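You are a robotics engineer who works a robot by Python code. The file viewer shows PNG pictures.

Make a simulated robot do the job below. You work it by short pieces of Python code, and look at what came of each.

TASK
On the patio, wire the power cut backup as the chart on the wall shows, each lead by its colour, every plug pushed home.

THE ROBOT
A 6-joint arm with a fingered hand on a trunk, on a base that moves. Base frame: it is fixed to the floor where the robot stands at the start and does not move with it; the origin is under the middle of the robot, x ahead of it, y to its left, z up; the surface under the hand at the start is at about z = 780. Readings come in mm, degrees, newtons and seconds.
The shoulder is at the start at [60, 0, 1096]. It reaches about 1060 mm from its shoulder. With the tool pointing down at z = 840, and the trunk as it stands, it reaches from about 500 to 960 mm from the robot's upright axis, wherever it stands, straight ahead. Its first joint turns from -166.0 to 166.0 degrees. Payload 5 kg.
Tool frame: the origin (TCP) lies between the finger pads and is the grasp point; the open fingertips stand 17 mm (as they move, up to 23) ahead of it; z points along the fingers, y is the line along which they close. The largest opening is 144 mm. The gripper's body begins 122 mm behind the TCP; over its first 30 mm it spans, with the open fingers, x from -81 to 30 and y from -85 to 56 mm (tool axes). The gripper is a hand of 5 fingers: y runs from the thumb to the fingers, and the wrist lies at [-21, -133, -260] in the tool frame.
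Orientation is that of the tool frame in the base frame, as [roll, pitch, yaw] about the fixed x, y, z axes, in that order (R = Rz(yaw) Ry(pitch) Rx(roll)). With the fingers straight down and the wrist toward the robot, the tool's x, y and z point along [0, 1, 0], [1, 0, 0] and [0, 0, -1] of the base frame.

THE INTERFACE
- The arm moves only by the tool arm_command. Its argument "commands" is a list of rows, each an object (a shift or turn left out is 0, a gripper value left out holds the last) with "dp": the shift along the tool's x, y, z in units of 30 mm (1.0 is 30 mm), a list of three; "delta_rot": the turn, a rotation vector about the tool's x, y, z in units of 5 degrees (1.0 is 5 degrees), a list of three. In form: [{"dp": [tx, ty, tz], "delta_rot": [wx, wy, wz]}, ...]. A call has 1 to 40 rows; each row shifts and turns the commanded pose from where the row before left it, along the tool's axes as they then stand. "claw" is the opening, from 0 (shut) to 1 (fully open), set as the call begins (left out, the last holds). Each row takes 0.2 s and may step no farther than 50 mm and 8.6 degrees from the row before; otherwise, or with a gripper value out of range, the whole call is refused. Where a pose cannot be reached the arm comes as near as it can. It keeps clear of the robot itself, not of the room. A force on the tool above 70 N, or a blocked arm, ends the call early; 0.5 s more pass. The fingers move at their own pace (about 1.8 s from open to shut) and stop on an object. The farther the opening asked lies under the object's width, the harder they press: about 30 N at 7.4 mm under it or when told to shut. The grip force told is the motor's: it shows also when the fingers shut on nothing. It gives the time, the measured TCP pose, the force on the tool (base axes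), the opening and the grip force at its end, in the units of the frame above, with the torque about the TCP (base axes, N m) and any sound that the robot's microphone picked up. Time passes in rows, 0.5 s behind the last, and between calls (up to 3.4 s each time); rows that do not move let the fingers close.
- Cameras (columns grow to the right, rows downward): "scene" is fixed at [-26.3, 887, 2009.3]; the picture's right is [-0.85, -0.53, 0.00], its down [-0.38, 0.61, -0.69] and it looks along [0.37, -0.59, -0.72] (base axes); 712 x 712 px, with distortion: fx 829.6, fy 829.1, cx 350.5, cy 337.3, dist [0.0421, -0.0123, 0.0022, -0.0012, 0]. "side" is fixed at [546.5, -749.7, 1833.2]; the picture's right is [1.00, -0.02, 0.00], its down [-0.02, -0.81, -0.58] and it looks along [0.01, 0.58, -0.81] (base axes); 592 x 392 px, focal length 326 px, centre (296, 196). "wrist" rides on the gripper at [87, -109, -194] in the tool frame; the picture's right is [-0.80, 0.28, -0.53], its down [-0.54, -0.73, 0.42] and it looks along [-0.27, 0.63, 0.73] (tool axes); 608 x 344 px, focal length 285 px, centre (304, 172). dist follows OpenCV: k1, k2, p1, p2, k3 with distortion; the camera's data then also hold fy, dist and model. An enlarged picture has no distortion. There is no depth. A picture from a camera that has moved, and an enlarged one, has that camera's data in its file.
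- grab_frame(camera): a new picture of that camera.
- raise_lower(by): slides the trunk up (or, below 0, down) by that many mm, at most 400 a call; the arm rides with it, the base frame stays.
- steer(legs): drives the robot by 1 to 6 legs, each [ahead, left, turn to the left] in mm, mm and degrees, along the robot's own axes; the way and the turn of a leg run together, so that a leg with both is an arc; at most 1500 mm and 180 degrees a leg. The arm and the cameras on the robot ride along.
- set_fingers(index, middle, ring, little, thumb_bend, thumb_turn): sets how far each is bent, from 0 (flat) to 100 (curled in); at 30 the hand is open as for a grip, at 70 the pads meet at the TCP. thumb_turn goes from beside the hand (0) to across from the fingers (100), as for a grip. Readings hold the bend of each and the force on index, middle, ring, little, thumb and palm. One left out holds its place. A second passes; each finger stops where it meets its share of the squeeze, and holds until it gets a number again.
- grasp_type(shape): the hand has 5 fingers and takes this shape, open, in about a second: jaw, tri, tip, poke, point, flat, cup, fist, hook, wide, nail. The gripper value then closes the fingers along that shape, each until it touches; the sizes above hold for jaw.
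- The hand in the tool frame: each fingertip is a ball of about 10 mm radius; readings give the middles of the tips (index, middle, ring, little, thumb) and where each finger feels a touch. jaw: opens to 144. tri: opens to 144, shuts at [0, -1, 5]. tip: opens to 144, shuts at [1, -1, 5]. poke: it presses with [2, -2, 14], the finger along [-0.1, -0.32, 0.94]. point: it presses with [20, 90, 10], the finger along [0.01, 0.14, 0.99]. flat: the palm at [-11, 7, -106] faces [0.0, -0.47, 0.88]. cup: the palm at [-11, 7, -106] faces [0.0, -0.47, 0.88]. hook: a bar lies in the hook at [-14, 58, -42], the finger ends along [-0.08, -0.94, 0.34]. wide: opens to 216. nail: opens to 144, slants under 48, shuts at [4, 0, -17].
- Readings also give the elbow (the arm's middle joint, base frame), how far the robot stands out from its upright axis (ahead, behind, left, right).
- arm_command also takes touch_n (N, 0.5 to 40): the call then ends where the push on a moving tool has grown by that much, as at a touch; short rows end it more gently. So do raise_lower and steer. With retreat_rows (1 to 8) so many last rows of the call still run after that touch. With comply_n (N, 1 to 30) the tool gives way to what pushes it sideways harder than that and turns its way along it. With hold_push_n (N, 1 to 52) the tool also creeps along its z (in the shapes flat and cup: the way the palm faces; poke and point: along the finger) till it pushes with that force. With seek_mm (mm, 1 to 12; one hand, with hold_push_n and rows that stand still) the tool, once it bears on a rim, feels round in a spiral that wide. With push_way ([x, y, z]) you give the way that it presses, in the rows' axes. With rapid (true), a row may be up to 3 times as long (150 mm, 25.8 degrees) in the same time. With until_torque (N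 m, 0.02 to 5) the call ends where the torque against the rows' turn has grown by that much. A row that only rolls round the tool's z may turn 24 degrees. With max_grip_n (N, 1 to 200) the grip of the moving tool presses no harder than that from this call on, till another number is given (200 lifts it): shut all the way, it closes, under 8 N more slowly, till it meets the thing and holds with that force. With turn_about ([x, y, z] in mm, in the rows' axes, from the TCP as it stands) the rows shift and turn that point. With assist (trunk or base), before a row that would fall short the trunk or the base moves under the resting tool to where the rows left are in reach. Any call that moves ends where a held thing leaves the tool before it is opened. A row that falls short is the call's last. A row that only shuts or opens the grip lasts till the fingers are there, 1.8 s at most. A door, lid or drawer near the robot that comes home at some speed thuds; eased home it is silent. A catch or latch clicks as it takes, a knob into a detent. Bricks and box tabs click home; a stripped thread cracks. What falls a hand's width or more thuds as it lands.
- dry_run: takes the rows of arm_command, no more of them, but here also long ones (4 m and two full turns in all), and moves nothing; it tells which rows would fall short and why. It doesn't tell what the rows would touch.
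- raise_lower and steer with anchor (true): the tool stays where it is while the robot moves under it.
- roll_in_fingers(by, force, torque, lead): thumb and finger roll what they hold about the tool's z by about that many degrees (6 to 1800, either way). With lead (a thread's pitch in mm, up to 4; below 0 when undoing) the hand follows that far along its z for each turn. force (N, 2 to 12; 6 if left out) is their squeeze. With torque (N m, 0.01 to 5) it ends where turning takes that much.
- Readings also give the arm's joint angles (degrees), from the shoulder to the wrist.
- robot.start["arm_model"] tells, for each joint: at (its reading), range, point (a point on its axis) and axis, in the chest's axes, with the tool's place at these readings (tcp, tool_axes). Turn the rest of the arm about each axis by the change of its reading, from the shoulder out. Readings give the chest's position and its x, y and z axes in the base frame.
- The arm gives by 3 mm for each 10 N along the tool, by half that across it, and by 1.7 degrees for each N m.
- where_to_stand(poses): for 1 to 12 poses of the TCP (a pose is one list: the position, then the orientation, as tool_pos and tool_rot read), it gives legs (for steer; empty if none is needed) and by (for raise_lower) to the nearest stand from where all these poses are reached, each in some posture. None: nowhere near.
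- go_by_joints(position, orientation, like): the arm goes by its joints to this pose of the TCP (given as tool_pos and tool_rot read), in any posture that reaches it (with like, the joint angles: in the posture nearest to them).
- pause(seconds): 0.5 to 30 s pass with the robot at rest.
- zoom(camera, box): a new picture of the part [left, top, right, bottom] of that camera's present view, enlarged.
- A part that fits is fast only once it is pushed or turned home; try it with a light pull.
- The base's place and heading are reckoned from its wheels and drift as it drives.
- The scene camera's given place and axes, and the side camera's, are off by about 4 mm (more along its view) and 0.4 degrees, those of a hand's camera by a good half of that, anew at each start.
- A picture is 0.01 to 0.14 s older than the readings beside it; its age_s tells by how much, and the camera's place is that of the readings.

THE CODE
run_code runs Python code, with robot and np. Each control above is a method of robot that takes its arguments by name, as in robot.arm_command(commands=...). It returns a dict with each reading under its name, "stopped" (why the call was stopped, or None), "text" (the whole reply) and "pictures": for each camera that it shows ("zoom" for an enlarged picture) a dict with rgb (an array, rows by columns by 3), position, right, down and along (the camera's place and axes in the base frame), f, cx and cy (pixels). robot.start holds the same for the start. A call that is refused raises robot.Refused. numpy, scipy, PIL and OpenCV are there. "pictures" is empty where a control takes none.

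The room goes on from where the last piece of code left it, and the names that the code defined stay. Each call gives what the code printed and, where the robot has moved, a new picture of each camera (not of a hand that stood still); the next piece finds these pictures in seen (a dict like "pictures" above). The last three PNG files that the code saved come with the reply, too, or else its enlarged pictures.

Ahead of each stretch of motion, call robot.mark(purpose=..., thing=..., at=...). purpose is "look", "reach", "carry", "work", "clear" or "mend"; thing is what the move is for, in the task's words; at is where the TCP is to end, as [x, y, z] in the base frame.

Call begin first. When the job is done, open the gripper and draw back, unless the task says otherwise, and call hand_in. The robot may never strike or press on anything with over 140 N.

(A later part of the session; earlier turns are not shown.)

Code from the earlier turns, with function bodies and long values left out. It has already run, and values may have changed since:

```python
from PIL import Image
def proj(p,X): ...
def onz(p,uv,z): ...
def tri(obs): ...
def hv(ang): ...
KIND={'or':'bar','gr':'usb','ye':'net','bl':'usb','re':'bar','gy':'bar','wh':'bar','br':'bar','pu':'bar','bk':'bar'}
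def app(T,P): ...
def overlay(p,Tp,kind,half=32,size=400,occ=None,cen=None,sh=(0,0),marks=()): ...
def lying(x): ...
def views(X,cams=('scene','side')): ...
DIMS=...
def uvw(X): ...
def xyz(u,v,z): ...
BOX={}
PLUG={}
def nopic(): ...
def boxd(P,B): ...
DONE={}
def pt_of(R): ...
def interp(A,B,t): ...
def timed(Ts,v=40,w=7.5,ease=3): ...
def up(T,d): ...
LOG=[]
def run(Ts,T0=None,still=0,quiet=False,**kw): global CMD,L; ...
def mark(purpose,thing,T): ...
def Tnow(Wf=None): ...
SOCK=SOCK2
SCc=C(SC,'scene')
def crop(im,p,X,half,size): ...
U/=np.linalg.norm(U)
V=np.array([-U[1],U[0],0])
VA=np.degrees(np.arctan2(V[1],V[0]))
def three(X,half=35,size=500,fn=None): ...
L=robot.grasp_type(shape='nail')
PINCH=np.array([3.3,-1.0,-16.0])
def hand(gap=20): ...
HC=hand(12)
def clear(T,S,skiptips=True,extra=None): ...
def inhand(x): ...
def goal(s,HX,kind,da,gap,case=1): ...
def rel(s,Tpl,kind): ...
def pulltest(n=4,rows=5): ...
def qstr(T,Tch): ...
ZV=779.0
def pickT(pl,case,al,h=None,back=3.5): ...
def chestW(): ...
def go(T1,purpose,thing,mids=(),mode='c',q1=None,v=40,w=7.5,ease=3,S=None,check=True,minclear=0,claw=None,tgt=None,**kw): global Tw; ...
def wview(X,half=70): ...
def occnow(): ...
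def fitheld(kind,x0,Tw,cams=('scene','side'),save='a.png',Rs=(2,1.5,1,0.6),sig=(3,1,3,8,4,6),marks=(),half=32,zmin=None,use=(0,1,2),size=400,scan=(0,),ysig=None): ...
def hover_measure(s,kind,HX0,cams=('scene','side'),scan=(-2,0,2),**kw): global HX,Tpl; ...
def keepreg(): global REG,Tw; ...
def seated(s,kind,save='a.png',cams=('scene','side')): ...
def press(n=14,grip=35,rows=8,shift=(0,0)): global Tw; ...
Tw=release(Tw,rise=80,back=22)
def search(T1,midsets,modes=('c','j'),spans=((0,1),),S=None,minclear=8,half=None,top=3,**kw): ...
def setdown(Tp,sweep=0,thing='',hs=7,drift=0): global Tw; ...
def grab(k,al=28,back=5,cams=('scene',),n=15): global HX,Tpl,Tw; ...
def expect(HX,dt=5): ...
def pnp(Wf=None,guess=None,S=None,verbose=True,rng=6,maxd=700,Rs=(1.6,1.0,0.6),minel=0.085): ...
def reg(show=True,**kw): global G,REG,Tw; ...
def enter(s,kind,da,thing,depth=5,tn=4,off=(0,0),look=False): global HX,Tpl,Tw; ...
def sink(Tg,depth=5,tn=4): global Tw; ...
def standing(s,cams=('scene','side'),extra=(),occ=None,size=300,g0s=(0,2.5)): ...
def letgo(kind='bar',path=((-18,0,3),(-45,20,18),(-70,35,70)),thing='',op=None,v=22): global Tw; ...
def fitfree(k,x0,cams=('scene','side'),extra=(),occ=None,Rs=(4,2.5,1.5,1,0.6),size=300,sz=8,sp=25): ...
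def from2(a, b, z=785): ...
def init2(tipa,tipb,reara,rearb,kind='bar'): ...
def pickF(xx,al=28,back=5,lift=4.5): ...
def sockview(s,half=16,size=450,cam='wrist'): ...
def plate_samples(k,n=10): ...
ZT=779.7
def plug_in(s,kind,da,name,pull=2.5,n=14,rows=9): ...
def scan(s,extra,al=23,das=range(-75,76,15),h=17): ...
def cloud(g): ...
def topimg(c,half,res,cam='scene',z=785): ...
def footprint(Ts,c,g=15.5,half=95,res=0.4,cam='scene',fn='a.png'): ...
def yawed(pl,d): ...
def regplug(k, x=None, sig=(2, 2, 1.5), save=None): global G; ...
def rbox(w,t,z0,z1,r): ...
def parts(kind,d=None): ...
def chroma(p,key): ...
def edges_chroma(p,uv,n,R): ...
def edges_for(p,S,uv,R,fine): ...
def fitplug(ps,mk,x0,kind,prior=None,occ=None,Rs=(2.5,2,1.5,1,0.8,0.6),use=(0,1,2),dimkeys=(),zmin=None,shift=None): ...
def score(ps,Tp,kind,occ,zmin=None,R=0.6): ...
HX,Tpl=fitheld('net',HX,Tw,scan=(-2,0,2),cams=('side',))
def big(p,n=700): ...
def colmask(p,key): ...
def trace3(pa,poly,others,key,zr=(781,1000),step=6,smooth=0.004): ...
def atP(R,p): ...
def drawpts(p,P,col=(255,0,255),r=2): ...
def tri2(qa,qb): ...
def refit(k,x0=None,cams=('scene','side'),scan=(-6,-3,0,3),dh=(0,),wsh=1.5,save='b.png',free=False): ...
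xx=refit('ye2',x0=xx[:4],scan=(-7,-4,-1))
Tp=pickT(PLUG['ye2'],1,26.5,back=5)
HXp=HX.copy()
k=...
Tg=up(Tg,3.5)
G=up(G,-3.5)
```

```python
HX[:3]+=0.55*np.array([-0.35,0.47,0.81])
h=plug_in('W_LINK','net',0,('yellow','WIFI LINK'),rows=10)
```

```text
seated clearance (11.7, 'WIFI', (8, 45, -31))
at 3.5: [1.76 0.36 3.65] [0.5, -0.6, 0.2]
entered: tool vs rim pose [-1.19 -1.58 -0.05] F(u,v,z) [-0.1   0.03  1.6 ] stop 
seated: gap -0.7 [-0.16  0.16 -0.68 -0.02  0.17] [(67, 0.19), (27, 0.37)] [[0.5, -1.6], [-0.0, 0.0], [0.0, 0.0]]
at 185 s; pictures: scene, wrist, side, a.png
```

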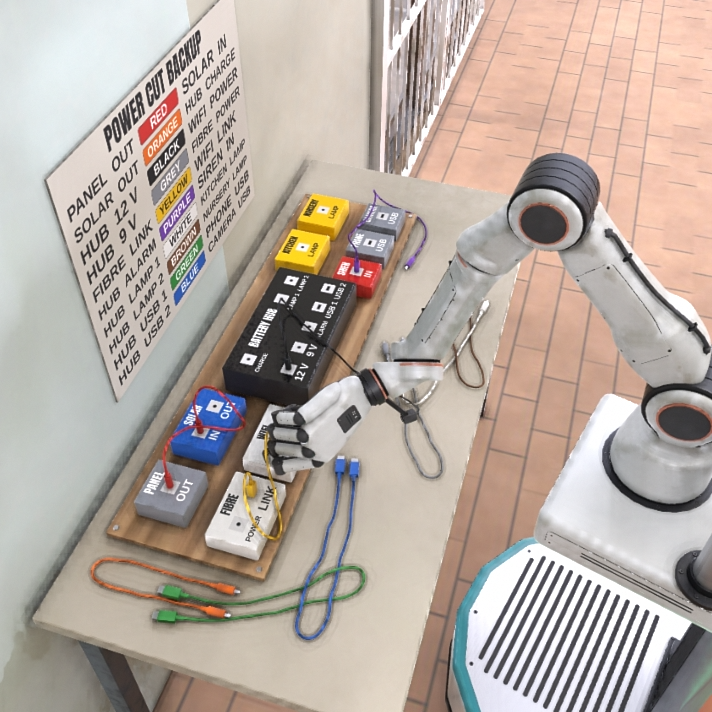

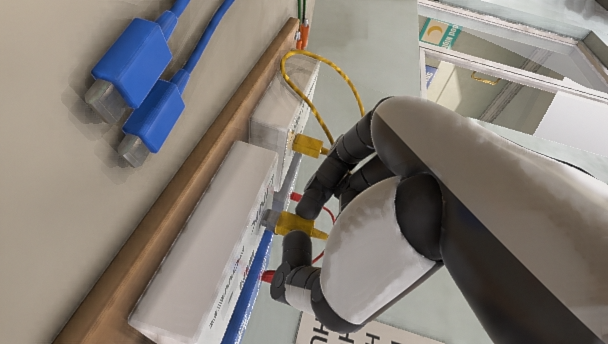

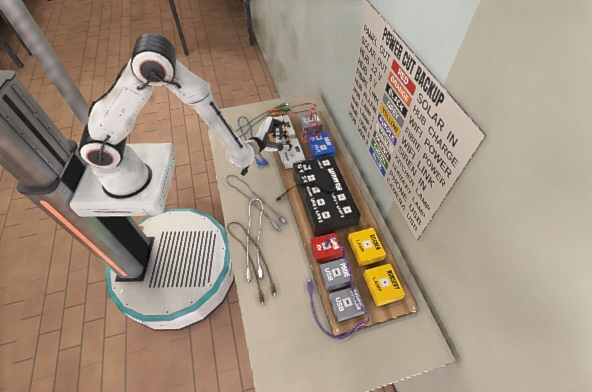

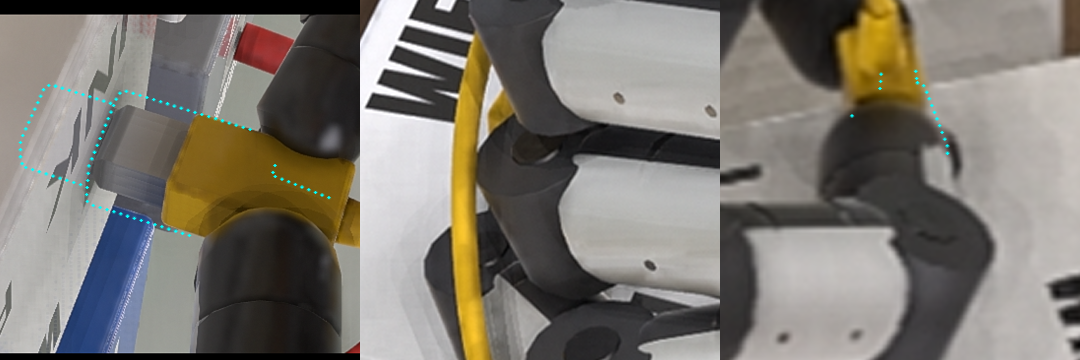

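```python
e=hover_measure('W_LINK','net',HX,cams=('side',),scan=(0,))
print(L['force'],L['chest position'],LOG[-2]['chest position'],LOG[-3]['chest position'])
```

```text
pnp [-0.77  0.59  0.29 -0.08 -0.06 -0.06] sd [0.29 0.16 0.05] F_POW:0.8 F_LINK:0.8 W_LINK:0.8 W_POW:1.0 
held [  6.2   -0.31 -10.23  25.92  -0.75   6.08] back 5.1 [(131, 0.87), (42, 0.76)] [[0.0, 0.0], [-0.0, 0.0]]
tip-socket (u,v,z) [-2.69 -1.93  0.54] lean(u,v) deg [-1.4  1.1] yaw -5.2
[0.0, 0.1, 1.6] [-98.4, -18.6, 1096.1] [-98.4, -18.6, 1096.1] [-98.3, -18.6, 1096.1]
at 185 s; pictures: a.png
```

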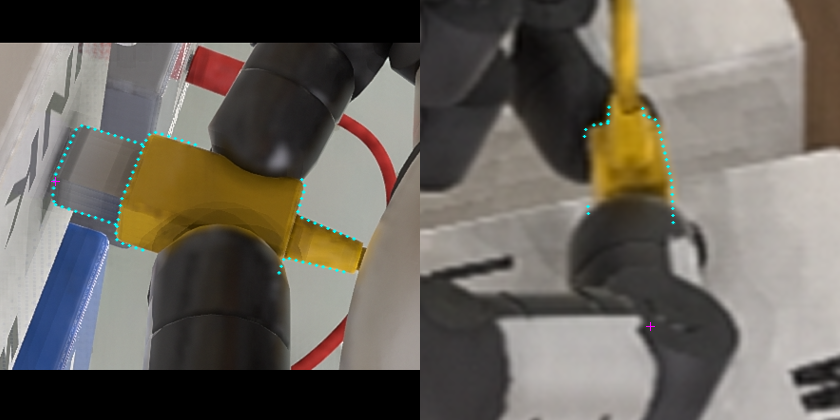

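```python
HX[5]=3.5;HX[4]=-1.5
Tg=goal('W_LINK',HX,'net',0,0);print(uvw(Tg[:3,3])-uvw(Tw[:3,3]))
mark('work','yellow plug into WIFI LINK',up(Tg,-12))
run([up(interp(Tw,Tg,0.3),1.6),up(Tg,2.0),up(Tg,1.8)],T0=Tw,quiet=True);keepreg();print('reading',uvw(Tw[:3,3])-uvw(Tg[:3,3]))
reg();print('camera',uvw(Tw[:3,3])-uvw(Tg[:3,3]));rel('W_LINK',Tw@inhand(HX),'net');nopic()
```

```text
[ 1.49  2.44 -0.77]
reading [-0.37  1.16  2.21]
pnp [-0.07 -0.87  0.03 -0.03  0.    0.15] sd [0.19 0.12 0.04] SOL_IN:0.8 W_POW:1.0 SOL_OUT:0.7 F_POW:0.8 F_LINK:0.8 W_LINK:0.9 
camera [0.41 0.87 2.25]
tip-socket (u,v,z) [0.59 0.89 2.24] lean(u,v) deg [0.3 0. ] yaw 0.1
at 186 s; pictures: scene, wrist, side, n.png
```

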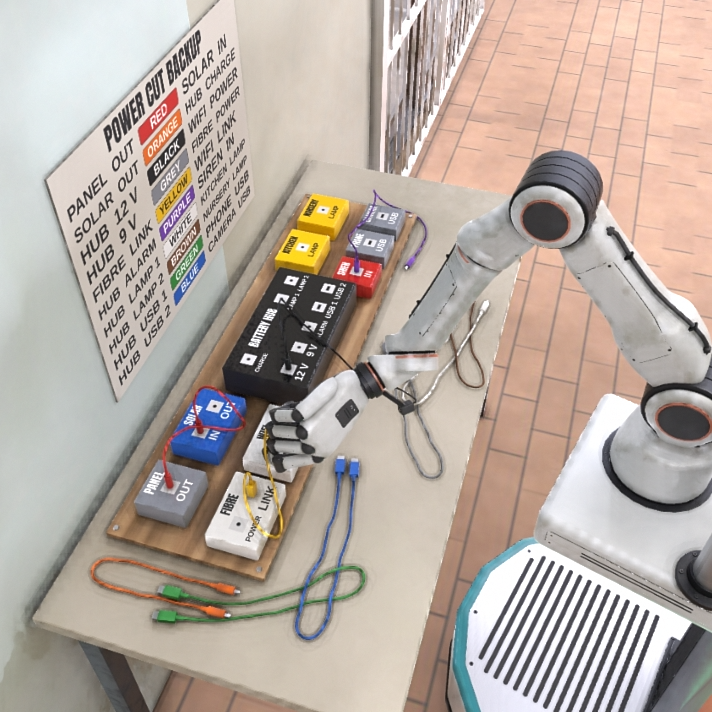

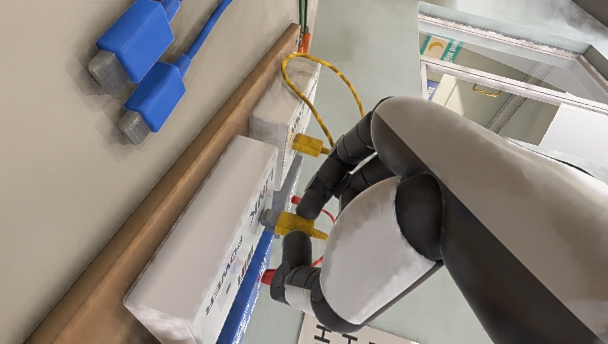

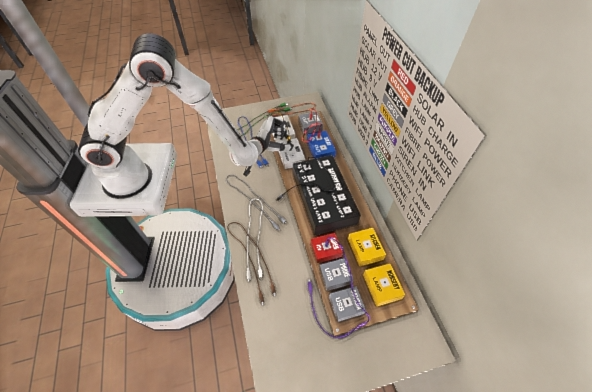

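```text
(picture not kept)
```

```python
def sink2(Tg,depth=5,tn=4,gain=0.6):
    global Tw
    d0=Tw[:3,3]-Tg[:3,3];h0=d0[2];d0[2]=0;Tg2=up(Tg,(1-gain)*d0)
    Ts=[up(Tg2,h) for h in np.arange(h0-1.0,-depth-0.1,-1.2)];run(Ts,T0=Tw,touch_n=tn,quiet=True)
    keepreg();d=uvw(Tw[:3,3])-uvw(Tg[:3,3]);print('entered: tool vs rim pose',d,'F(u,v,z)',uvw(L['force']),'stop' if L['stopped'] else '',L.get('heard',''));return d
d=sink2(Tg,depth=5.5)
h=''
if d[2]<-2:
    h=press(n=14,grip=35,rows=10)
    if h: mark('work','light pull on the yellow plug',Tw);pulltest(2.5,4)
    seated('W_LINK','net',cams=('side',))
else: hover_measure('W_LINK','net',HX,cams=('side',),scan=(0,))
```

```text
entered: tool vs rim pose [-0.74  0.93 -2.12] F(u,v,z) [ 1.11 -0.08 -0.2 ] stop 
press: sank 11.6 F [0.3, -0.4, 10.1] mean [0.01, -0.85, 7.34] grip 29.6 [[3.3, 6.3, -13.6], None, None, None, [3.1, -8.6, -13.1]] heard: snap 
pull: F [1.6, -2.2, -6.0] mean [0.91, -1.57, -2.6] rose 2.1  
seated: gap -0.0 [-0.04 -0.02 -0.03  0.39  0.08] [(57, 0.84), (42, 0.74)] [[-0.2, 0.3], [-0.0, -0.0]]
at 192 s; pictures: scene, wrist, side, a.png
```

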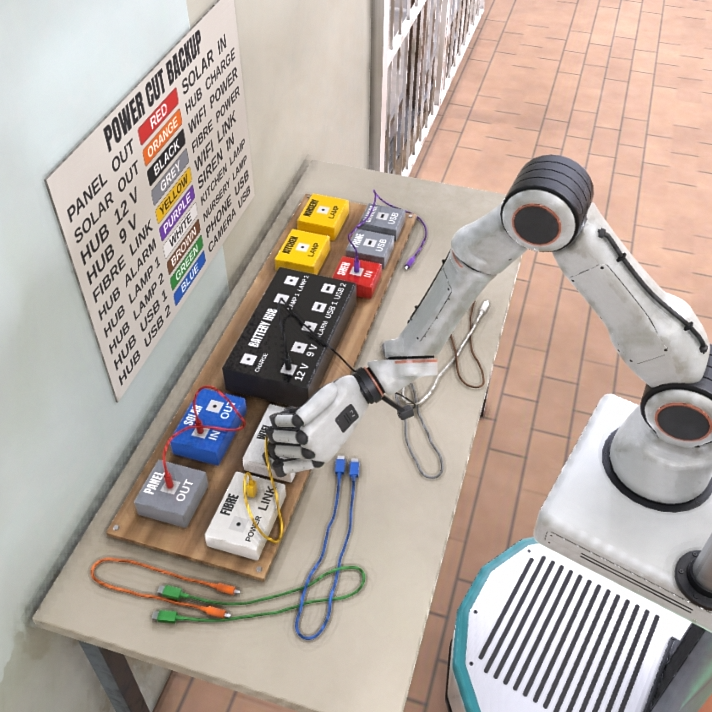

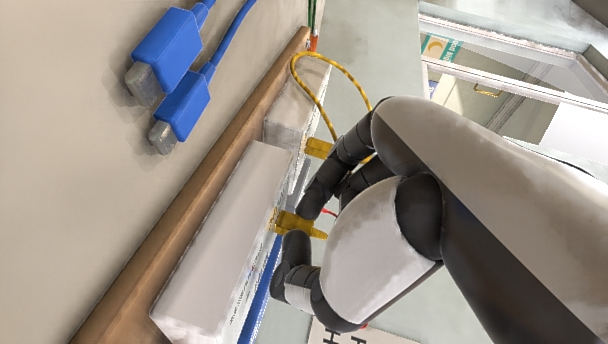

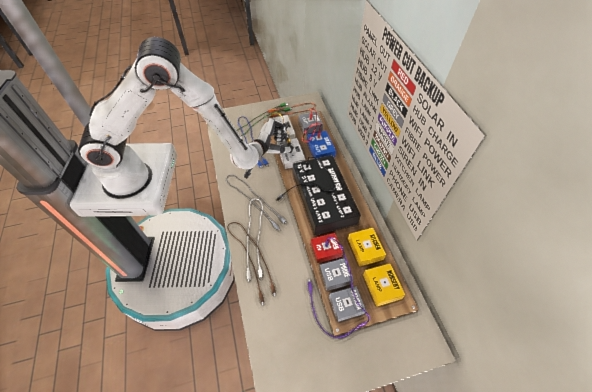

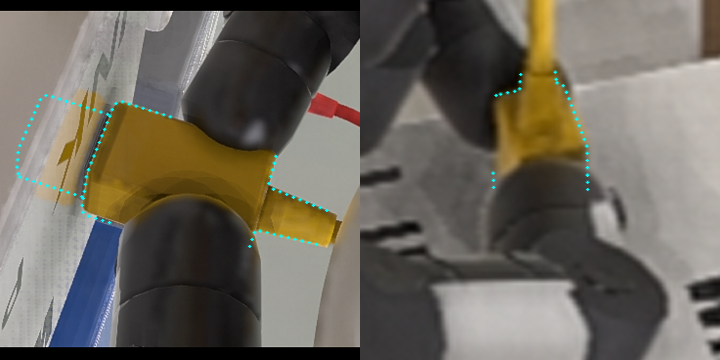

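```python
DONE['W_LINK']='ye2';CUR=None
print(PLUG['bk1'],uvw(PLUG['bk1'][:3]))
three(xyz(150,480,795),70)
```

```text
[ 505.65 -473.47  784.37 -200.18] [585.42 370.33 784.37]
at 192 s; pictures: a.png
```

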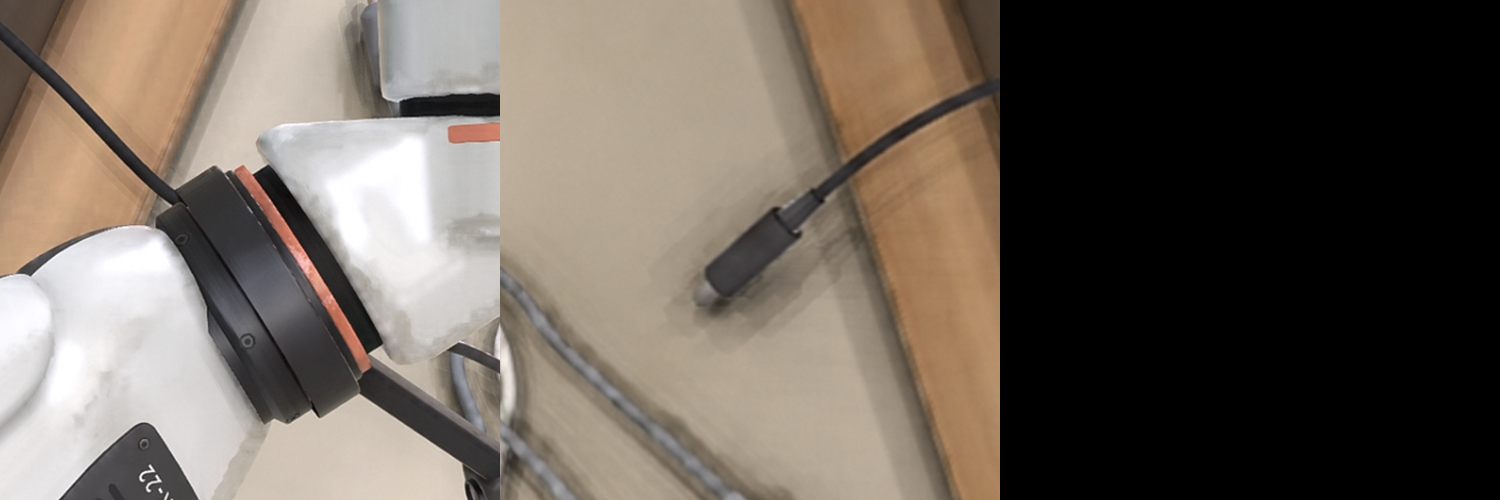

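```python
X0=xyz(150,480,795);pb=views(X0,('side',))[0];pc=crop(pb,X0,70,500) if False else None
c=proj(pb,X0);s_=70*pb['f']/((X0-pb['position'])@pb['along'])/250
tipb=c+(np.array([200,303])-250)*s_;rearb=c+(np.array([290,220])-250)*s_
tip=onz(pb,tipb,782);rear,r=tri([(pb,rearb),(SCc,np.array([359.5,374.5]))]);print(uvw(tip),uvw(rear),r,np.linalg.norm(tip-rear),proj(SCc,tip))
d=tip-rear;d/=np.linalg.norm(d);x0=[*(tip-d*22.7),np.degrees(np.arctan2(d[1],d[0])),np.degrees(np.arcsin(d[2])),0]
def tipz(v): return app(lying(v),[0,0,22.7])[2]
xx,Tp,q,sh=fitplug([pb],lying,x0,'bar',prior=lambda v:[(tipz(v)-781.5)/0.3,(v[4]-x0[4])/8,v[5]/0.1],Rs=(3,2,1,0.6));print(xx,uvw(xx[:3]),(xx[3]-VA+90+180)%360-180,q)
Image.fromarray(overlay(pb,Tp,'bar',size=400)).save('a.png')
bk=xx
for al in(28,24):
    Tp=pickF(xx,al=al);print(pt_of(Tp[:3,:3]),uvw(app(Tp,PINCH)),qstr(Tp,chestW()),clear(Tp,hand(15)))
```

```text
[154.84 463.76 782.  ] [149.33 492.52 804.12] [0.5029113920876697, 0.5029113920878121] 36.69638270618933 [374.66 383.42]
[ 503.    -26.04  796.12 -158.44  -40.14    0.  ] [151.7  480.28 796.12] -83.00585694934938 [(130, 1.0)]
(np.float64(111.55989678850224), np.float64(-12.138901156641026)) [151.59 481.2  802.79] [13, 43, 94, 19, 76, -176]x / [13, 43, 94, -118, -76, 47] self92 arm159 (13.7, 'HUB', (-62, 24, -57))
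(np.float64(111.55989678850224), np.float64(-16.138901156641026)) [151.59 481.2  802.79] [14, 42, 97, 24, 74, 179]x / [14, 42, 97, -115, -74, 40] self100 arm164 (17.9, 'HUB', (-62, 24, -57))
at 192 s; pictures: a.png
```

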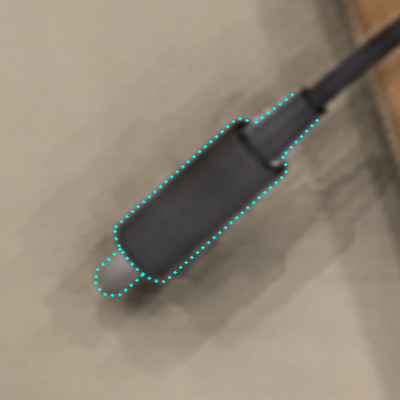

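```python
Tp=pickF(bk,al=27,lift=3.0);Th=up(Tp,24)
letgo('net',path=((-12,0,3),(-26,0,12)),thing='yellow plug in WIFI LINK',v=14)
k=search(Th,[[xyz(-60,510,880),xyz(60,475,875)],[xyz(-50,505,875),xyz(70,470,865)]],spans=((0,1),),S=hand(21),minclear=0,lift=(0,0,0),pre=(0,0,12),half=-1,top=2)
go(Th,'reach','black plug for WIFI POWER',S=hand(21),v=32,w=6,ease=3,tgt=Tp,claw=17,**k)
G=up(G,2.0);reg()
three(bk[:3],55)
```

```text
t194.4 pinch[509.2 220.4 862. ] psi/tau[108.4 -64.1] F[-0.9, -0.3, 0.6] Tq[0.0, -0.05, -0.01] gap22.4 grip0.0 ff[0.0, 0.0, 0.1, 0.0, 0.0] tips[[4.5, 21.2, -15.8], [3.0, -21.8, -18.6]] q[ -6  35 128 -39 -71 -37] err[-4.4  8.3  4.8] [0.2 0.1 0.2]  {"joints allow a turn about the tool's z of": [260.0, -70.0]}
382 mids 1 j  {'ok': True, 'q': [14, 41, 95, -117, -78, 48], 'marg': 16, 'jump': 2, 'clear': (16.6, 'plug W_LINK', (3, 18, -15)), 'arm': 151, 'selfc': 90, 'rot': 57, 'jt': 252, 'mid': (44.6, 'WIFI')}
383 mids 0 j  {'ok': True, 'q': [14, 41, 95, -117, -78, 48], 'marg': 16, 'jump': 2, 'clear': (16.6, 'plug W_LINK', (3, 18, -15)), 'arm': 151, 'selfc': 90, 'rot': 57, 'jt': 253, 'mid': (48.4, 'WIFI')}
-76,549,858 ψ108 τ-64 e1 | -64,517,871 ψ109 τ-59 e5 | -38,501,874 ψ109 τ-53 e9 | 8,486,871 ψ109 τ-44 e11 | 53,474,867 ψ110 τ-35 e10 | 100,469,859 ψ110 τ-24 e6 | 142,479,846 ψ110 τ-16 e1 | 151,482,825 ψ111 τ-13 e0
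13 {'ok': True, 'q': [14, 41, 95, -117, -78, 48], 'marg': 16, 'jump': 1, 'clear': (16.6, 'plug W_LINK', (3, 18, -15)), 'arm': 151, 'selfc': 90, 'rot': 57, 'jt': 252, 'mid': (44.5, 'WIFI')}
t197.3 pinch[503.2 -18.6 827.5] psi/tau[111.6 -12.9] F[-0.2, -1.5, -0.9] Tq[0.01, 0.01, -0.01] gap16.0 grip0.1 ff[0.1, 0.0, 0.0, 0.1, 0.0] tips[[4.2, 18.9, -16.2], [2.8, -20.5, -18.5]] q[  14   41   95 -117  -77   48] err[-1.7  6.8  1.8] [0.3 0.4 0. ]  {"joints allow a turn about the tool's z of": [220.0, -90.0]}
pnp: no plates in view
at 197 s; pictures: scene, wrist, side, a.png
```

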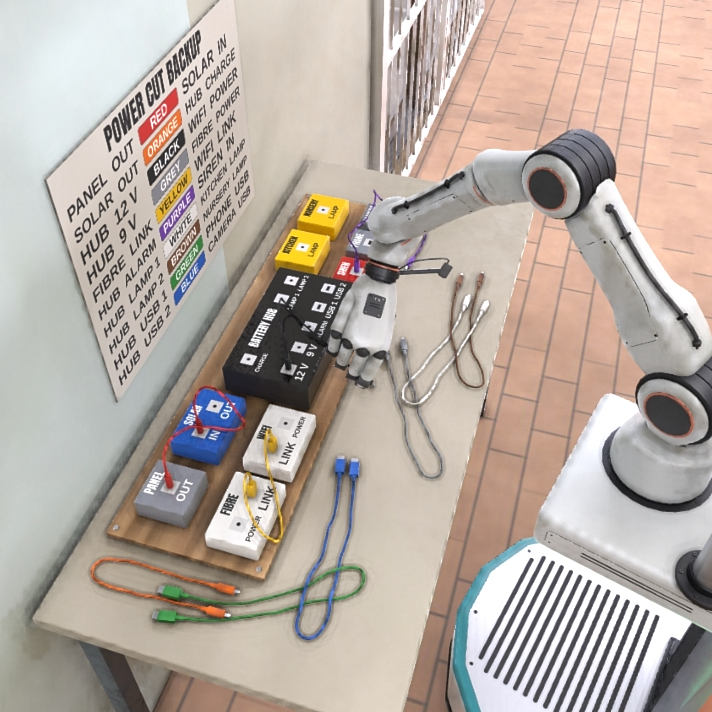

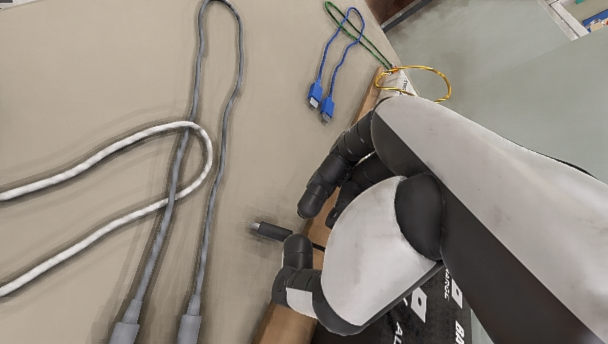

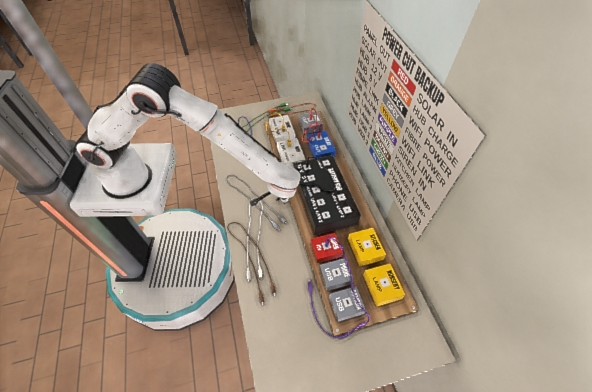

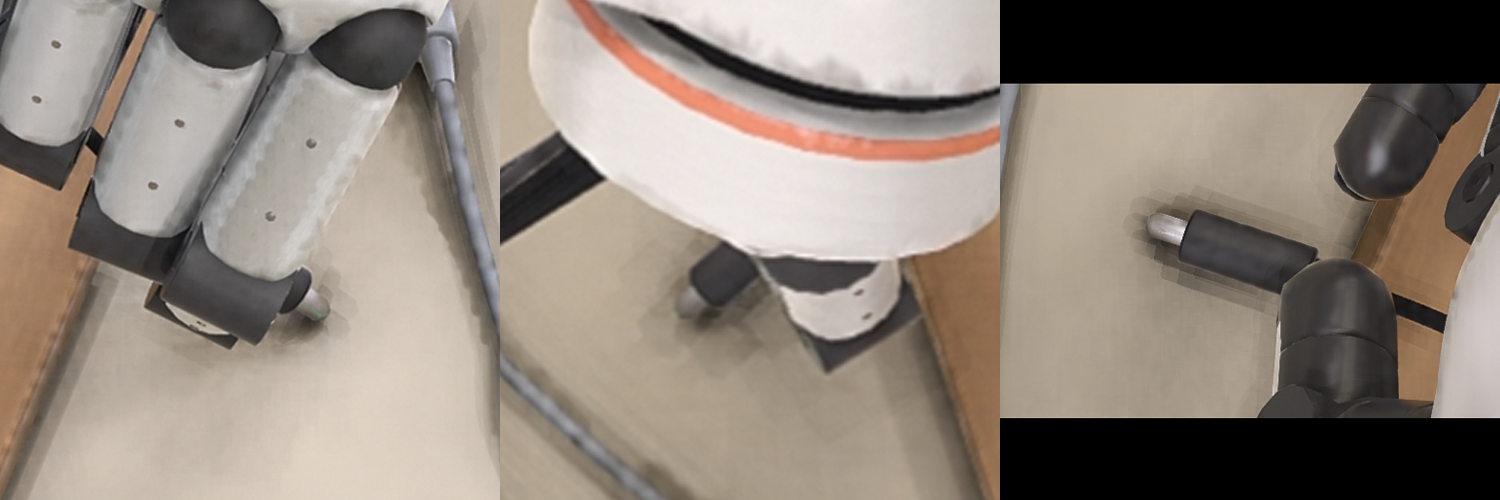

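```python
occ=occnow();ps=views(bk[:3])+[wview(bk[:3],62)]
xx,Tp_,q,sh=fitplug([pb]+ps,lying,bk,'bar',prior=lambda v:[(tipz(v)-781.5)/1,(v[4]-bk[4])/8,v[5]/0.1],occ=None,Rs=(3,2,1,0.6),shift=[0.05,0.1,0.1,2.5]) if False else (None,)*4
xx,Tp_,q,sh=fitplug(ps,lying,bk,'bar',prior=lambda v:list((v[:3]-bk[:3])/1.0)+[(v[3]-bk[3])/3,(v[4]-bk[4])/4,v[5]/0.1],occ=occ,Rs=(4,3,2,1,0.6),shift=[0.1,0.1,3])
print(xx,q,sh.round(1).tolist());bk2=xx
Image.fromarray(np.hstack([overlay(p,Tp_,'bar',size=320,occ=occ,sh=s_) for p,s_ in zip(ps,sh)])).save('b.png')
x_=bk2.copy();x_[2]-=0.6;regplug('bk1',x=x_,sig=(2,2,2))
print(uvw(app(Tw,PINCH)),(np.linalg.inv(Tw)@Tp_)[:3,3])
```

```text
[ 502.93  -25.47  795.33 -159.83  -41.48   -0.  ] [(47, 0.98), (111, 0.99)] [[-0.0, -0.0], [-0.0, 0.0], [-0.2, 1.2]]
regplug [-0.98  0.5   0.67] [(108, 1.0)]
[152.42 480.6  827.92] [10.73  0.08 15.74]
at 197 s; pictures: b.png
```

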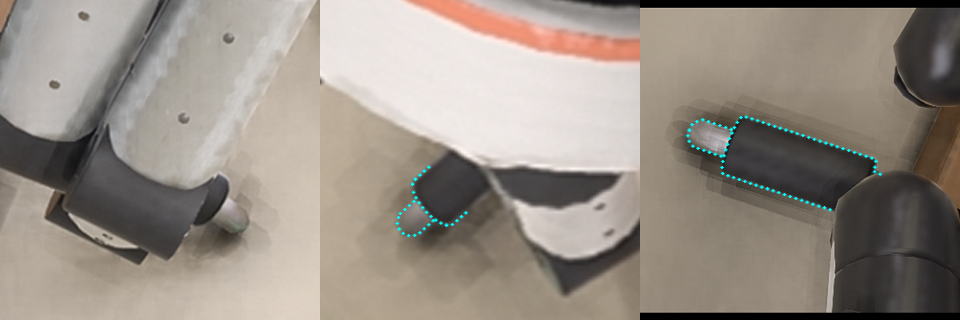

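```python
Tp=pickF(bk2,al=28,back=5,lift=2.0);print(uvw(app(Tp,PINCH)),clear(Tp,hand(15)))
def reach_in(Tp,thing,hs=12,v=8):
    global Tw
    Ts=[interp(Tw,up(Tp,hs),t) for t in np.linspace(0,1,4)]+[up(Tp,hs*0.5),Tp]
    mark('reach',thing,Tp);Tt=timed(Ts,v=v,w=4,ease=2);run(Tt,T0=Tw,quiet=True);keepreg();print('at',uvw(app(Tw,PINCH))-uvw(app(Tp,PINCH)),L['force'],L.get('touch'))
reach_in(Tp,'black plug for WIFI POWER')
HX,Tpl=fitheld('bar',[5.5,-1,-11.8,28,0,0],Tw,scan=(-3,0,3),cams=(),sig=(3,3,3,5,8,3),save='b.png')
```

```text
[150.9  482.77 800.14] (12.6, 'HUB', (-62, 24, -57))
at [-2.28  1.93 -0.9 ] [1.3, 0.0, -0.5] None
held [  7.51  -0.07 -10.65  31.07   2.93   0.  ] back 6.4 [(129, 1.0)] [[-0.0, 0.0]]
at 199 s; pictures: scene, wrist, side, b.png
```

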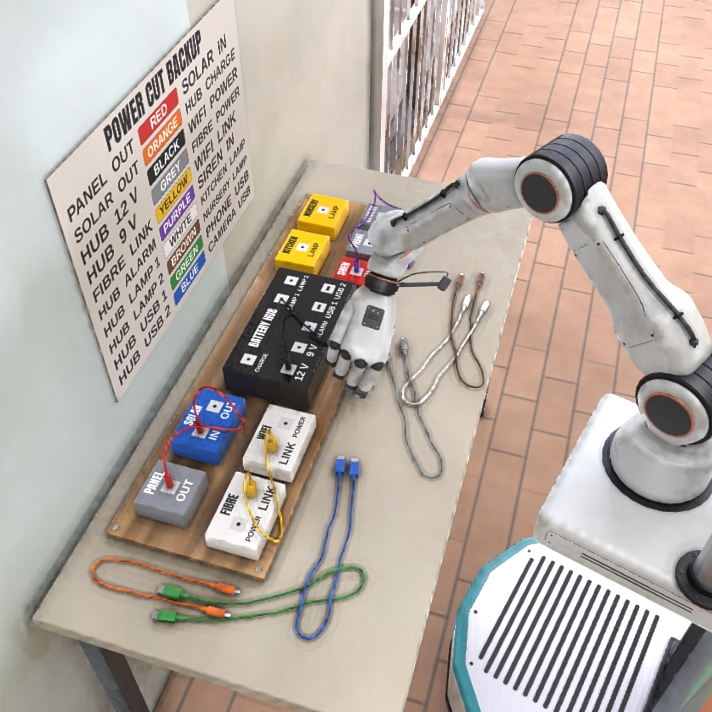

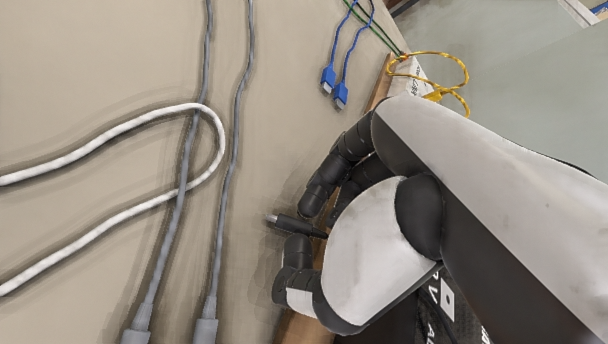

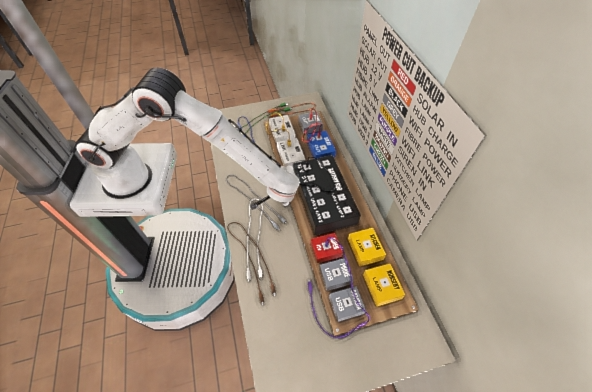

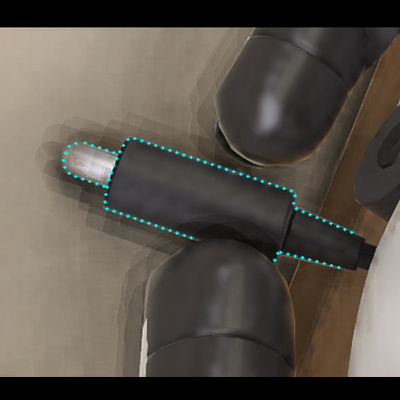

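```python
run([Tw]*4,T0=Tw,claw=0,max_grip_n=15);keepreg()
HX,Tpl=fitheld('bar',[7.2,-1,-11,31,0,0],Tw,scan=(-2,0,2),cams=(),save='b.png')
HXp=expect(HX,4)
scan('W_POW',list(DONE),al=HXp[3],das=range(-45,46,15),h=19)
for da in(0,10):
    Tg=goal('W_POW',HXp,'bar',da,17);print(da,uvw(app(Tg,PINCH)),pt_of(Tg[:3,:3]),clear(goal('W_POW',HXp,'bar',da,-9),HC),qstr(Tg,chestW()))
```

```text
t200.6 pinch[503.6 -14.9 800.1] psi/tau[110.6 -13.5] F[0.2, -0.2, 0.2] Tq[0.01, -0.03, -0.01] gap7.6 grip15.0 ff[12.2, 0.1, 0.0, 0.1, 12.3] tips[[5.5, 12.7, -16.3], [3.2, -14.6, -19.0]] q[  13   44   95 -117  -73   44] err[-2.9  7.1  0.8] [0.  0.1 0.1]  {'mean force': [0.16, -0.2, -0.01], 'touch': [[5.5, 6.1, -17.5], None, None, None, [3.3, -4.5, -18.8]], "joints allow a turn about the tool's z of": [220.0, -90.0]}
held [  6.53  -1.22 -11.28  33.88   1.03   0.  ] back 5.3 [(100, 0.52)] [[-0.0, 0.0]]
   W_POW -45:-3(W_LINK) -30:-14(W_LINK) -15:-11(W_LINK) 0:-1(W_LINK) 15:-2(HUB) 30:-3(HUB) 45:-2(HUB)
0 [-19.71 576.1  870.37] (np.float64(104.56575525773977), np.float64(-60.11982194326015)) (1.3, 'plug W_LINK', (8, 41, -26)) [-2, 33, 123, 97, 63, 116] / [-2, 33, 123, -49, -63, -30] self142 arm183
10 [-19.02 576.11 870.37] (np.float64(114.56575525773977), np.float64(-60.119821943260135)) (-1.0, 'HUB', (0, -51, -46)) [2, 36, 117, 80, 68, 120] / [2, 36, 117, -63, -68, -23] self137 arm172
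at 201 s; pictures: scene, wrist, side, b.png
```

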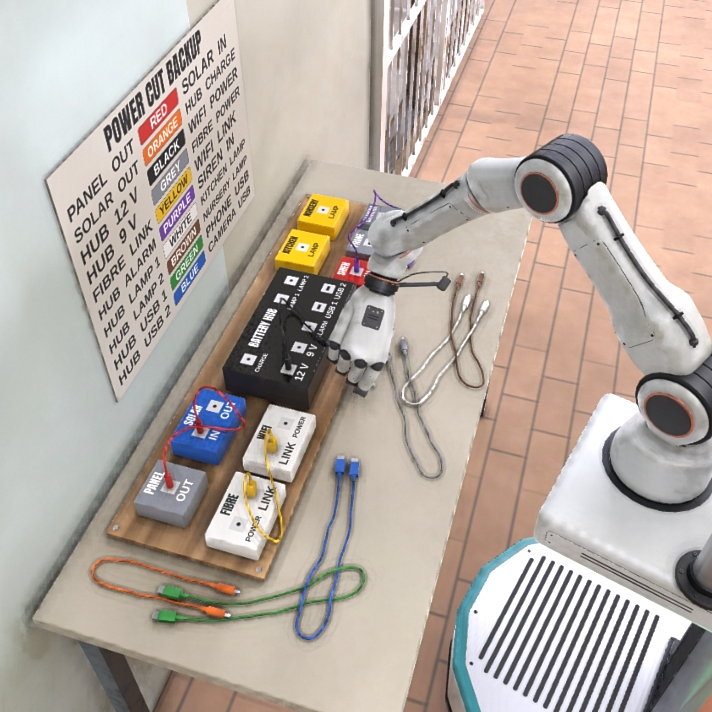

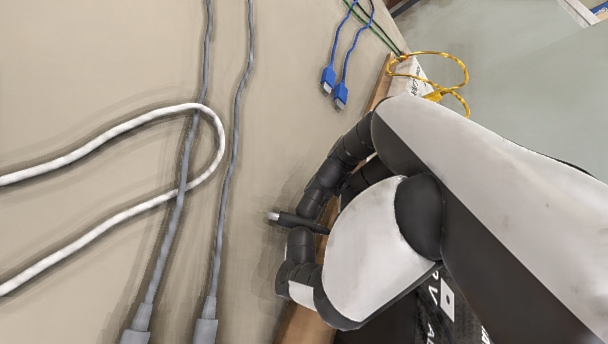

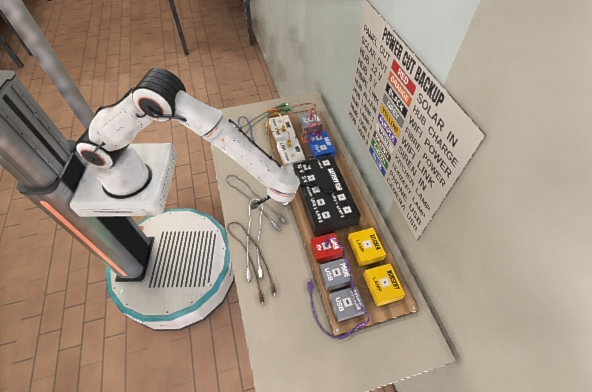

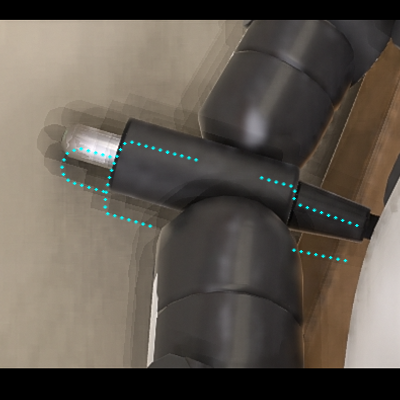

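```python
HX,Tpl=fitheld('bar',[8,-1,-15.5,31,0,0],Tw,scan=(-2,0,2),cams=(),save='b.png')
HXp=expect(HX,3)
def clr(T,S=None,keys=None):
    S=HC if S is None else S;P=uvw(app(T,S[:,:3]));obs=dict(BOX)
    for k_ in DONE:
        s=uvw(SOCK[k_]);w=[8,4,0] if k_ in('USB1','USB2','PHONE','CAMERA') else [8,6.2,0] if 'LINK' in k_ else [5.5,5.5,0]
        obs['plug '+k_]=np.array([s-w,s+w+[0,0,28]]);obs['relief '+k_]=np.array([s-[3,3,0],s+[3,3,43]])
    r=sorted((round(float((boxd(P,B)-S[:,3]).min()),1),k_) for k_,B in obs.items());return r[:4]
for da in(-3,0,3,6,10):
    Ts_=goal('W_POW',HXp,'bar',da,-9);print(da,clr(Ts_),'open:',clr(Ts_,hand(15))[:2])
```

```text
held [  8.7    0.18 -15.35  28.33  -1.26  -0.  ] back 5.0 [(106, 0.93)] [[0.0, -0.0]]
-3 [(-2.2, 'plug W_LINK'), (1.4, 'HUB'), (3.3, 'relief W_LINK'), (6.3, 'WIFI')] open: [(-3.2, 'plug W_LINK'), (0.1, 'HUB')]
0 [(0.0, 'plug W_LINK'), (0.1, 'HUB'), (5.5, 'relief W_LINK'), (6.3, 'WIFI')] open: [(-1.1, 'HUB'), (-0.9, 'plug W_LINK')]
3 [(-1.8, 'HUB'), (1.8, 'plug W_LINK'), (6.3, 'WIFI'), (7.8, 'relief W_LINK')] open: [(-3.0, 'HUB'), (0.7, 'plug W_LINK')]
6 [(-3.0, 'HUB'), (3.5, 'plug W_LINK'), (6.3, 'WIFI'), (9.5, 'relief W_LINK')] open: [(-4.2, 'HUB'), (2.5, 'plug W_LINK')]
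10 [(-4.7, 'HUB'), (6.0, 'plug W_LINK'), (6.3, 'WIFI'), (11.9, 'relief W_LINK')] open: [(-5.6, 'HUB'), (4.8, 'plug W_LINK')]
at 201 s; pictures: b.png
```

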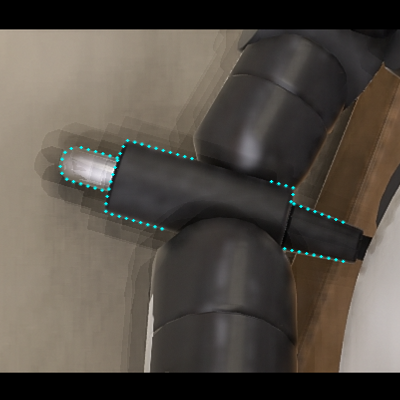

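```python
HXp[1]=-0.5;HXp[4]=-2;H8=hand(8)
Tg=goal('W_POW',HXp,'bar',0.5,19)
k=search(Tg,[[xyz(105,480,858),xyz(5,520,895)],[xyz(90,470,850),xyz(-5,510,890)]],spans=((0,1),(0,0.8)),S=H8,minclear=0,lift=(0,0,20),pre=(0,0,12),half=-1)
ok=go(up(Tg,2),'carry','black plug to WIFI POWER',S=H8,minclear=0,v=28,w=6,ease=4,**k)
G=up(G,-2)
e=hover_measure('W_POW','bar',HXp)
```

```text
363 mids 0 j  {'ok': True, 'q': [0, 36, 123, -44, -71, -32], 'marg': 20, 'jump': 2, 'clear': (7.6, 'relief W_LINK', (8, 43, -31)), 'arm': 158, 'selfc': 94, 'rot': 55, 'jt': 237, 'mid': (37.0, 'HUB')}
366 mids 1 j  {'ok': True, 'q': [0, 36, 123, -44, -71, -32], 'marg': 19, 'jump': 2, 'clear': (7.6, 'relief W_LINK', (8, 43, -31)), 'arm': 158, 'selfc': 94, 'rot': 56, 'jt': 238, 'mid': (37.8, 'HUB')}
383 mids 0 c (0, 1) {'ok': True, 'q': [0, 36, 123, -44, -71, -32], 'marg': 19, 'jump': 2, 'clear': (7.6, 'relief W_LINK', (8, 43, -31)), 'arm': 158, 'selfc': 94, 'rot': 52, 'jt': 263, 'mid': (38.2, 'HUB')}
148,484,799 ψ110 τ-13 e0 | 147,484,824 ψ110 τ-14 e0 | 118,478,849 ψ109 τ-22 e4 | 79,487,871 ψ108 τ-34 e8 | 36,504,888 ψ108 τ-45 e8 | 0,524,894 ψ107 τ-55 e6 | -15,567,889 ψ106 τ-62 e3 | -18,580,872 ψ105 τ-64 e1
14 {'ok': True, 'q': [0, 35, 123, -44, -71, -32], 'marg': 20, 'jump': 1, 'clear': (8.2, 'relief W_LINK', (8, 43, -31)), 'arm': 158, 'selfc': 94, 'rot': 55, 'jt': 236, 'mid': (33.7, 'HUB')}
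t203.8 pinch[554.5 169.6 874.8] psi/tau[105.5 -64.5] F[0.0, -0.5, -0.9] Tq[0.0, -0.01, 0.01] gap7.5 grip15.0 ff[12.0, 0.0, 0.0, 0.0, 12.2] tips[[5.5, 12.7, -16.3], [3.2, -14.6, -19.0]] q[  0  35 123 -45 -71 -32] err[-2.5  5.6  0.5] [-0.1  0.2  0.4]  {'touch': [[5.6, 6.5, -16.0], None, None, None, [3.0, -4.9, -18.1]], "joints allow a turn about the tool's z of": [260.0, -70.0]}
pnp [ 2.36  0.06 -0.03  0.04  0.06 -0.  ] sd [0.21 0.2  0.06] PANEL:0.2 W_LINK:0.7 SOL_IN:0.6 W_POW:1.0 SOL_OUT:1.0 F_POW:0.7 F_LINK:0.8 
held [  8.86   0.41 -15.15  25.17  -2.11  -0.  ] back 5.3 [(104, 0.97), (40, 0.53)] [[0.0, -0.0], [0.0, -0.0], [0.1, -0.0]]
tip-socket (u,v,z) [ 0.49 -1.45 17.99] lean(u,v) deg [ 0.1 -0.4] yaw 0.7
at 204 s; pictures: scene, wrist, side, a.png
```

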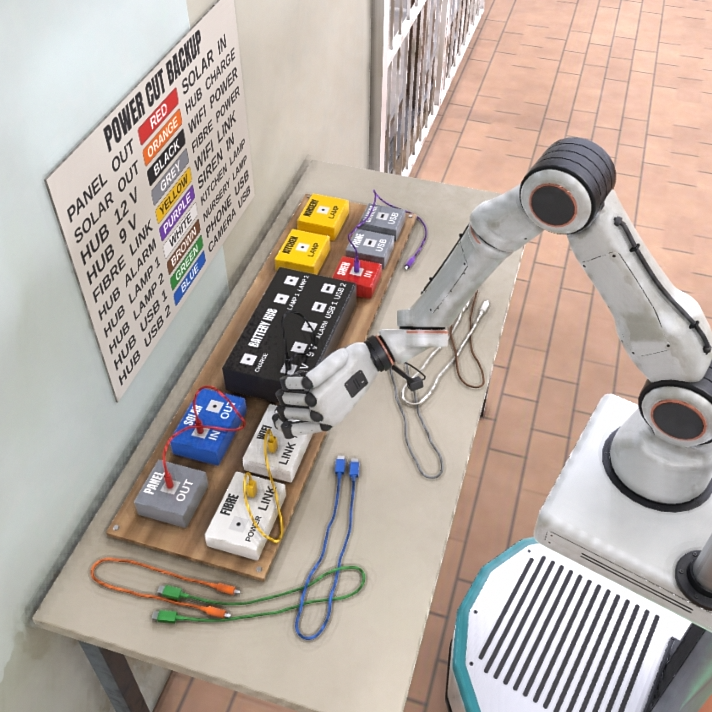

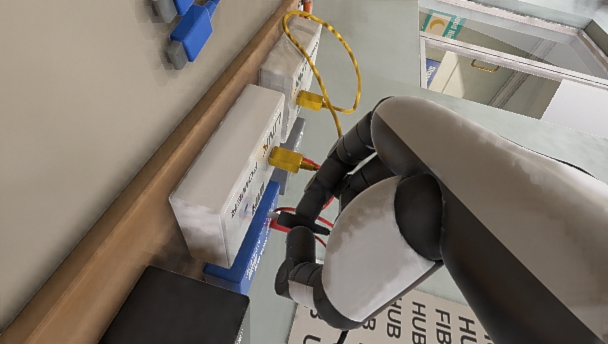

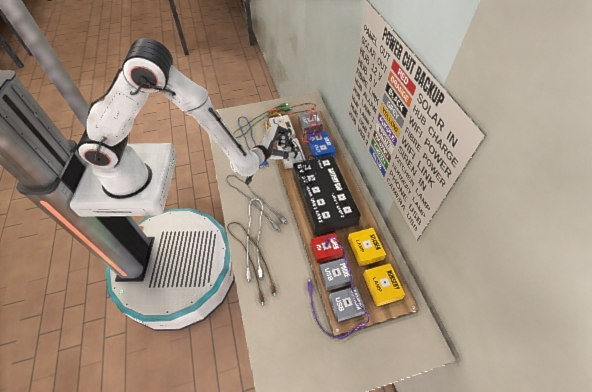

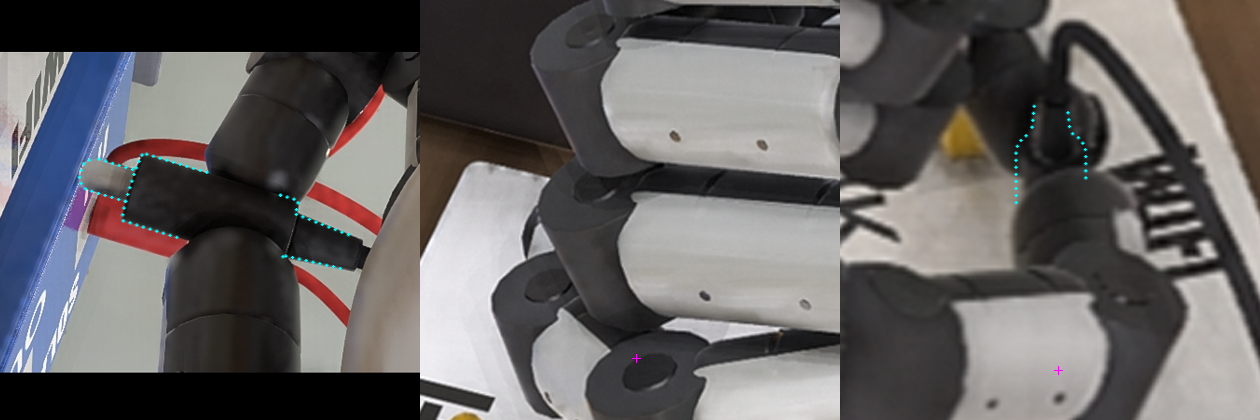

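```python
HX[:3]+=0.5*np.array([-0.35,0.47,0.81])
def plug2(s,kind,da,name,pull=2.5,n=14,rows=9,grip=35,depth=5,off=(0,0),cams=('side',)):
    global Tw,Tgl
    Tg=Tgl=up(goal(s,HX,kind,da,0),off[0]*U+off[1]*V);print('seated clearance',clr(goal(s,HX,kind,da,-DIMS[kind]['nL']),hand(L['finger_gap'])))
    mark('work','%s plug into %s'%name,up(Tg,-DIMS[kind]['nL']))
    run(timed([interp(Tw,up(Tg,3.5),t) for t in np.linspace(0,1,6)],v=6,w=2.5,ease=1.5),T0=Tw,quiet=True)
    keepreg();r0=uvw(Tw[:3,3])-uvw(Tg[:3,3]);reg();print('at 3.5: reading',r0,'camera',uvw(Tw[:3,3])-uvw(Tg[:3,3]),L['force'])
    d=sink2(Tg,depth=depth,gain=0.85);h=''
    if d[2]<-1.8:
        h=press(n=n,rows=rows,grip=grip)
        if h: mark('work','light pull on the %s plug'%name[0],Tw);pulltest(pull,4)
        seated(s,kind,cams=cams)
    else: hover_measure(s,kind,HX,cams=cams,scan=(0,))
    return h
h=plug2('W_POW','bar',0.5,('black','WIFI POWER'))
```

```text
seated clearance [(0.5, 'HUB'), (1.5, 'plug W_LINK'), (6.3, 'relief W_LINK'), (7.1, 'WIFI')]
pnp [-1.41 -1.09 -1.92 -0.03  0.03  0.01] sd [0.6  0.6  0.13] F_POW:0.7 F_LINK:0.7 W_LINK:0.8 W_POW:0.9 
at 3.5: reading [-0.79  1.63  6.03] camera [-0.09 -0.01  4.1 ] [0.4, -1.1, 0.0]
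entered: tool vs rim pose [ 0.65 -0.39 -2.95] F(u,v,z) [ 0.36 -0.2   0.6 ] stop 
press: sank 9.3 F [-2.5, -0.6, 12.7] mean [-1.0, 0.32, 8.89] grip 30.1 [[4.1, 6.7, -16.7], None, None, None, [3.0, -4.7, -19.4]] heard: snap 
pull: F [-0.8, -1.0, -6.3] mean [-0.72, -0.87, -3.28] rose 4.7  
seated: gap 1.0 [ 0.23 -0.12  0.98  0.33  0.74] [(68, 0.94), (39, 0.67)] [[-0.2, 0.5], [0.1, -0.0]]
at 211 s; pictures: scene, wrist, side, a.png
```

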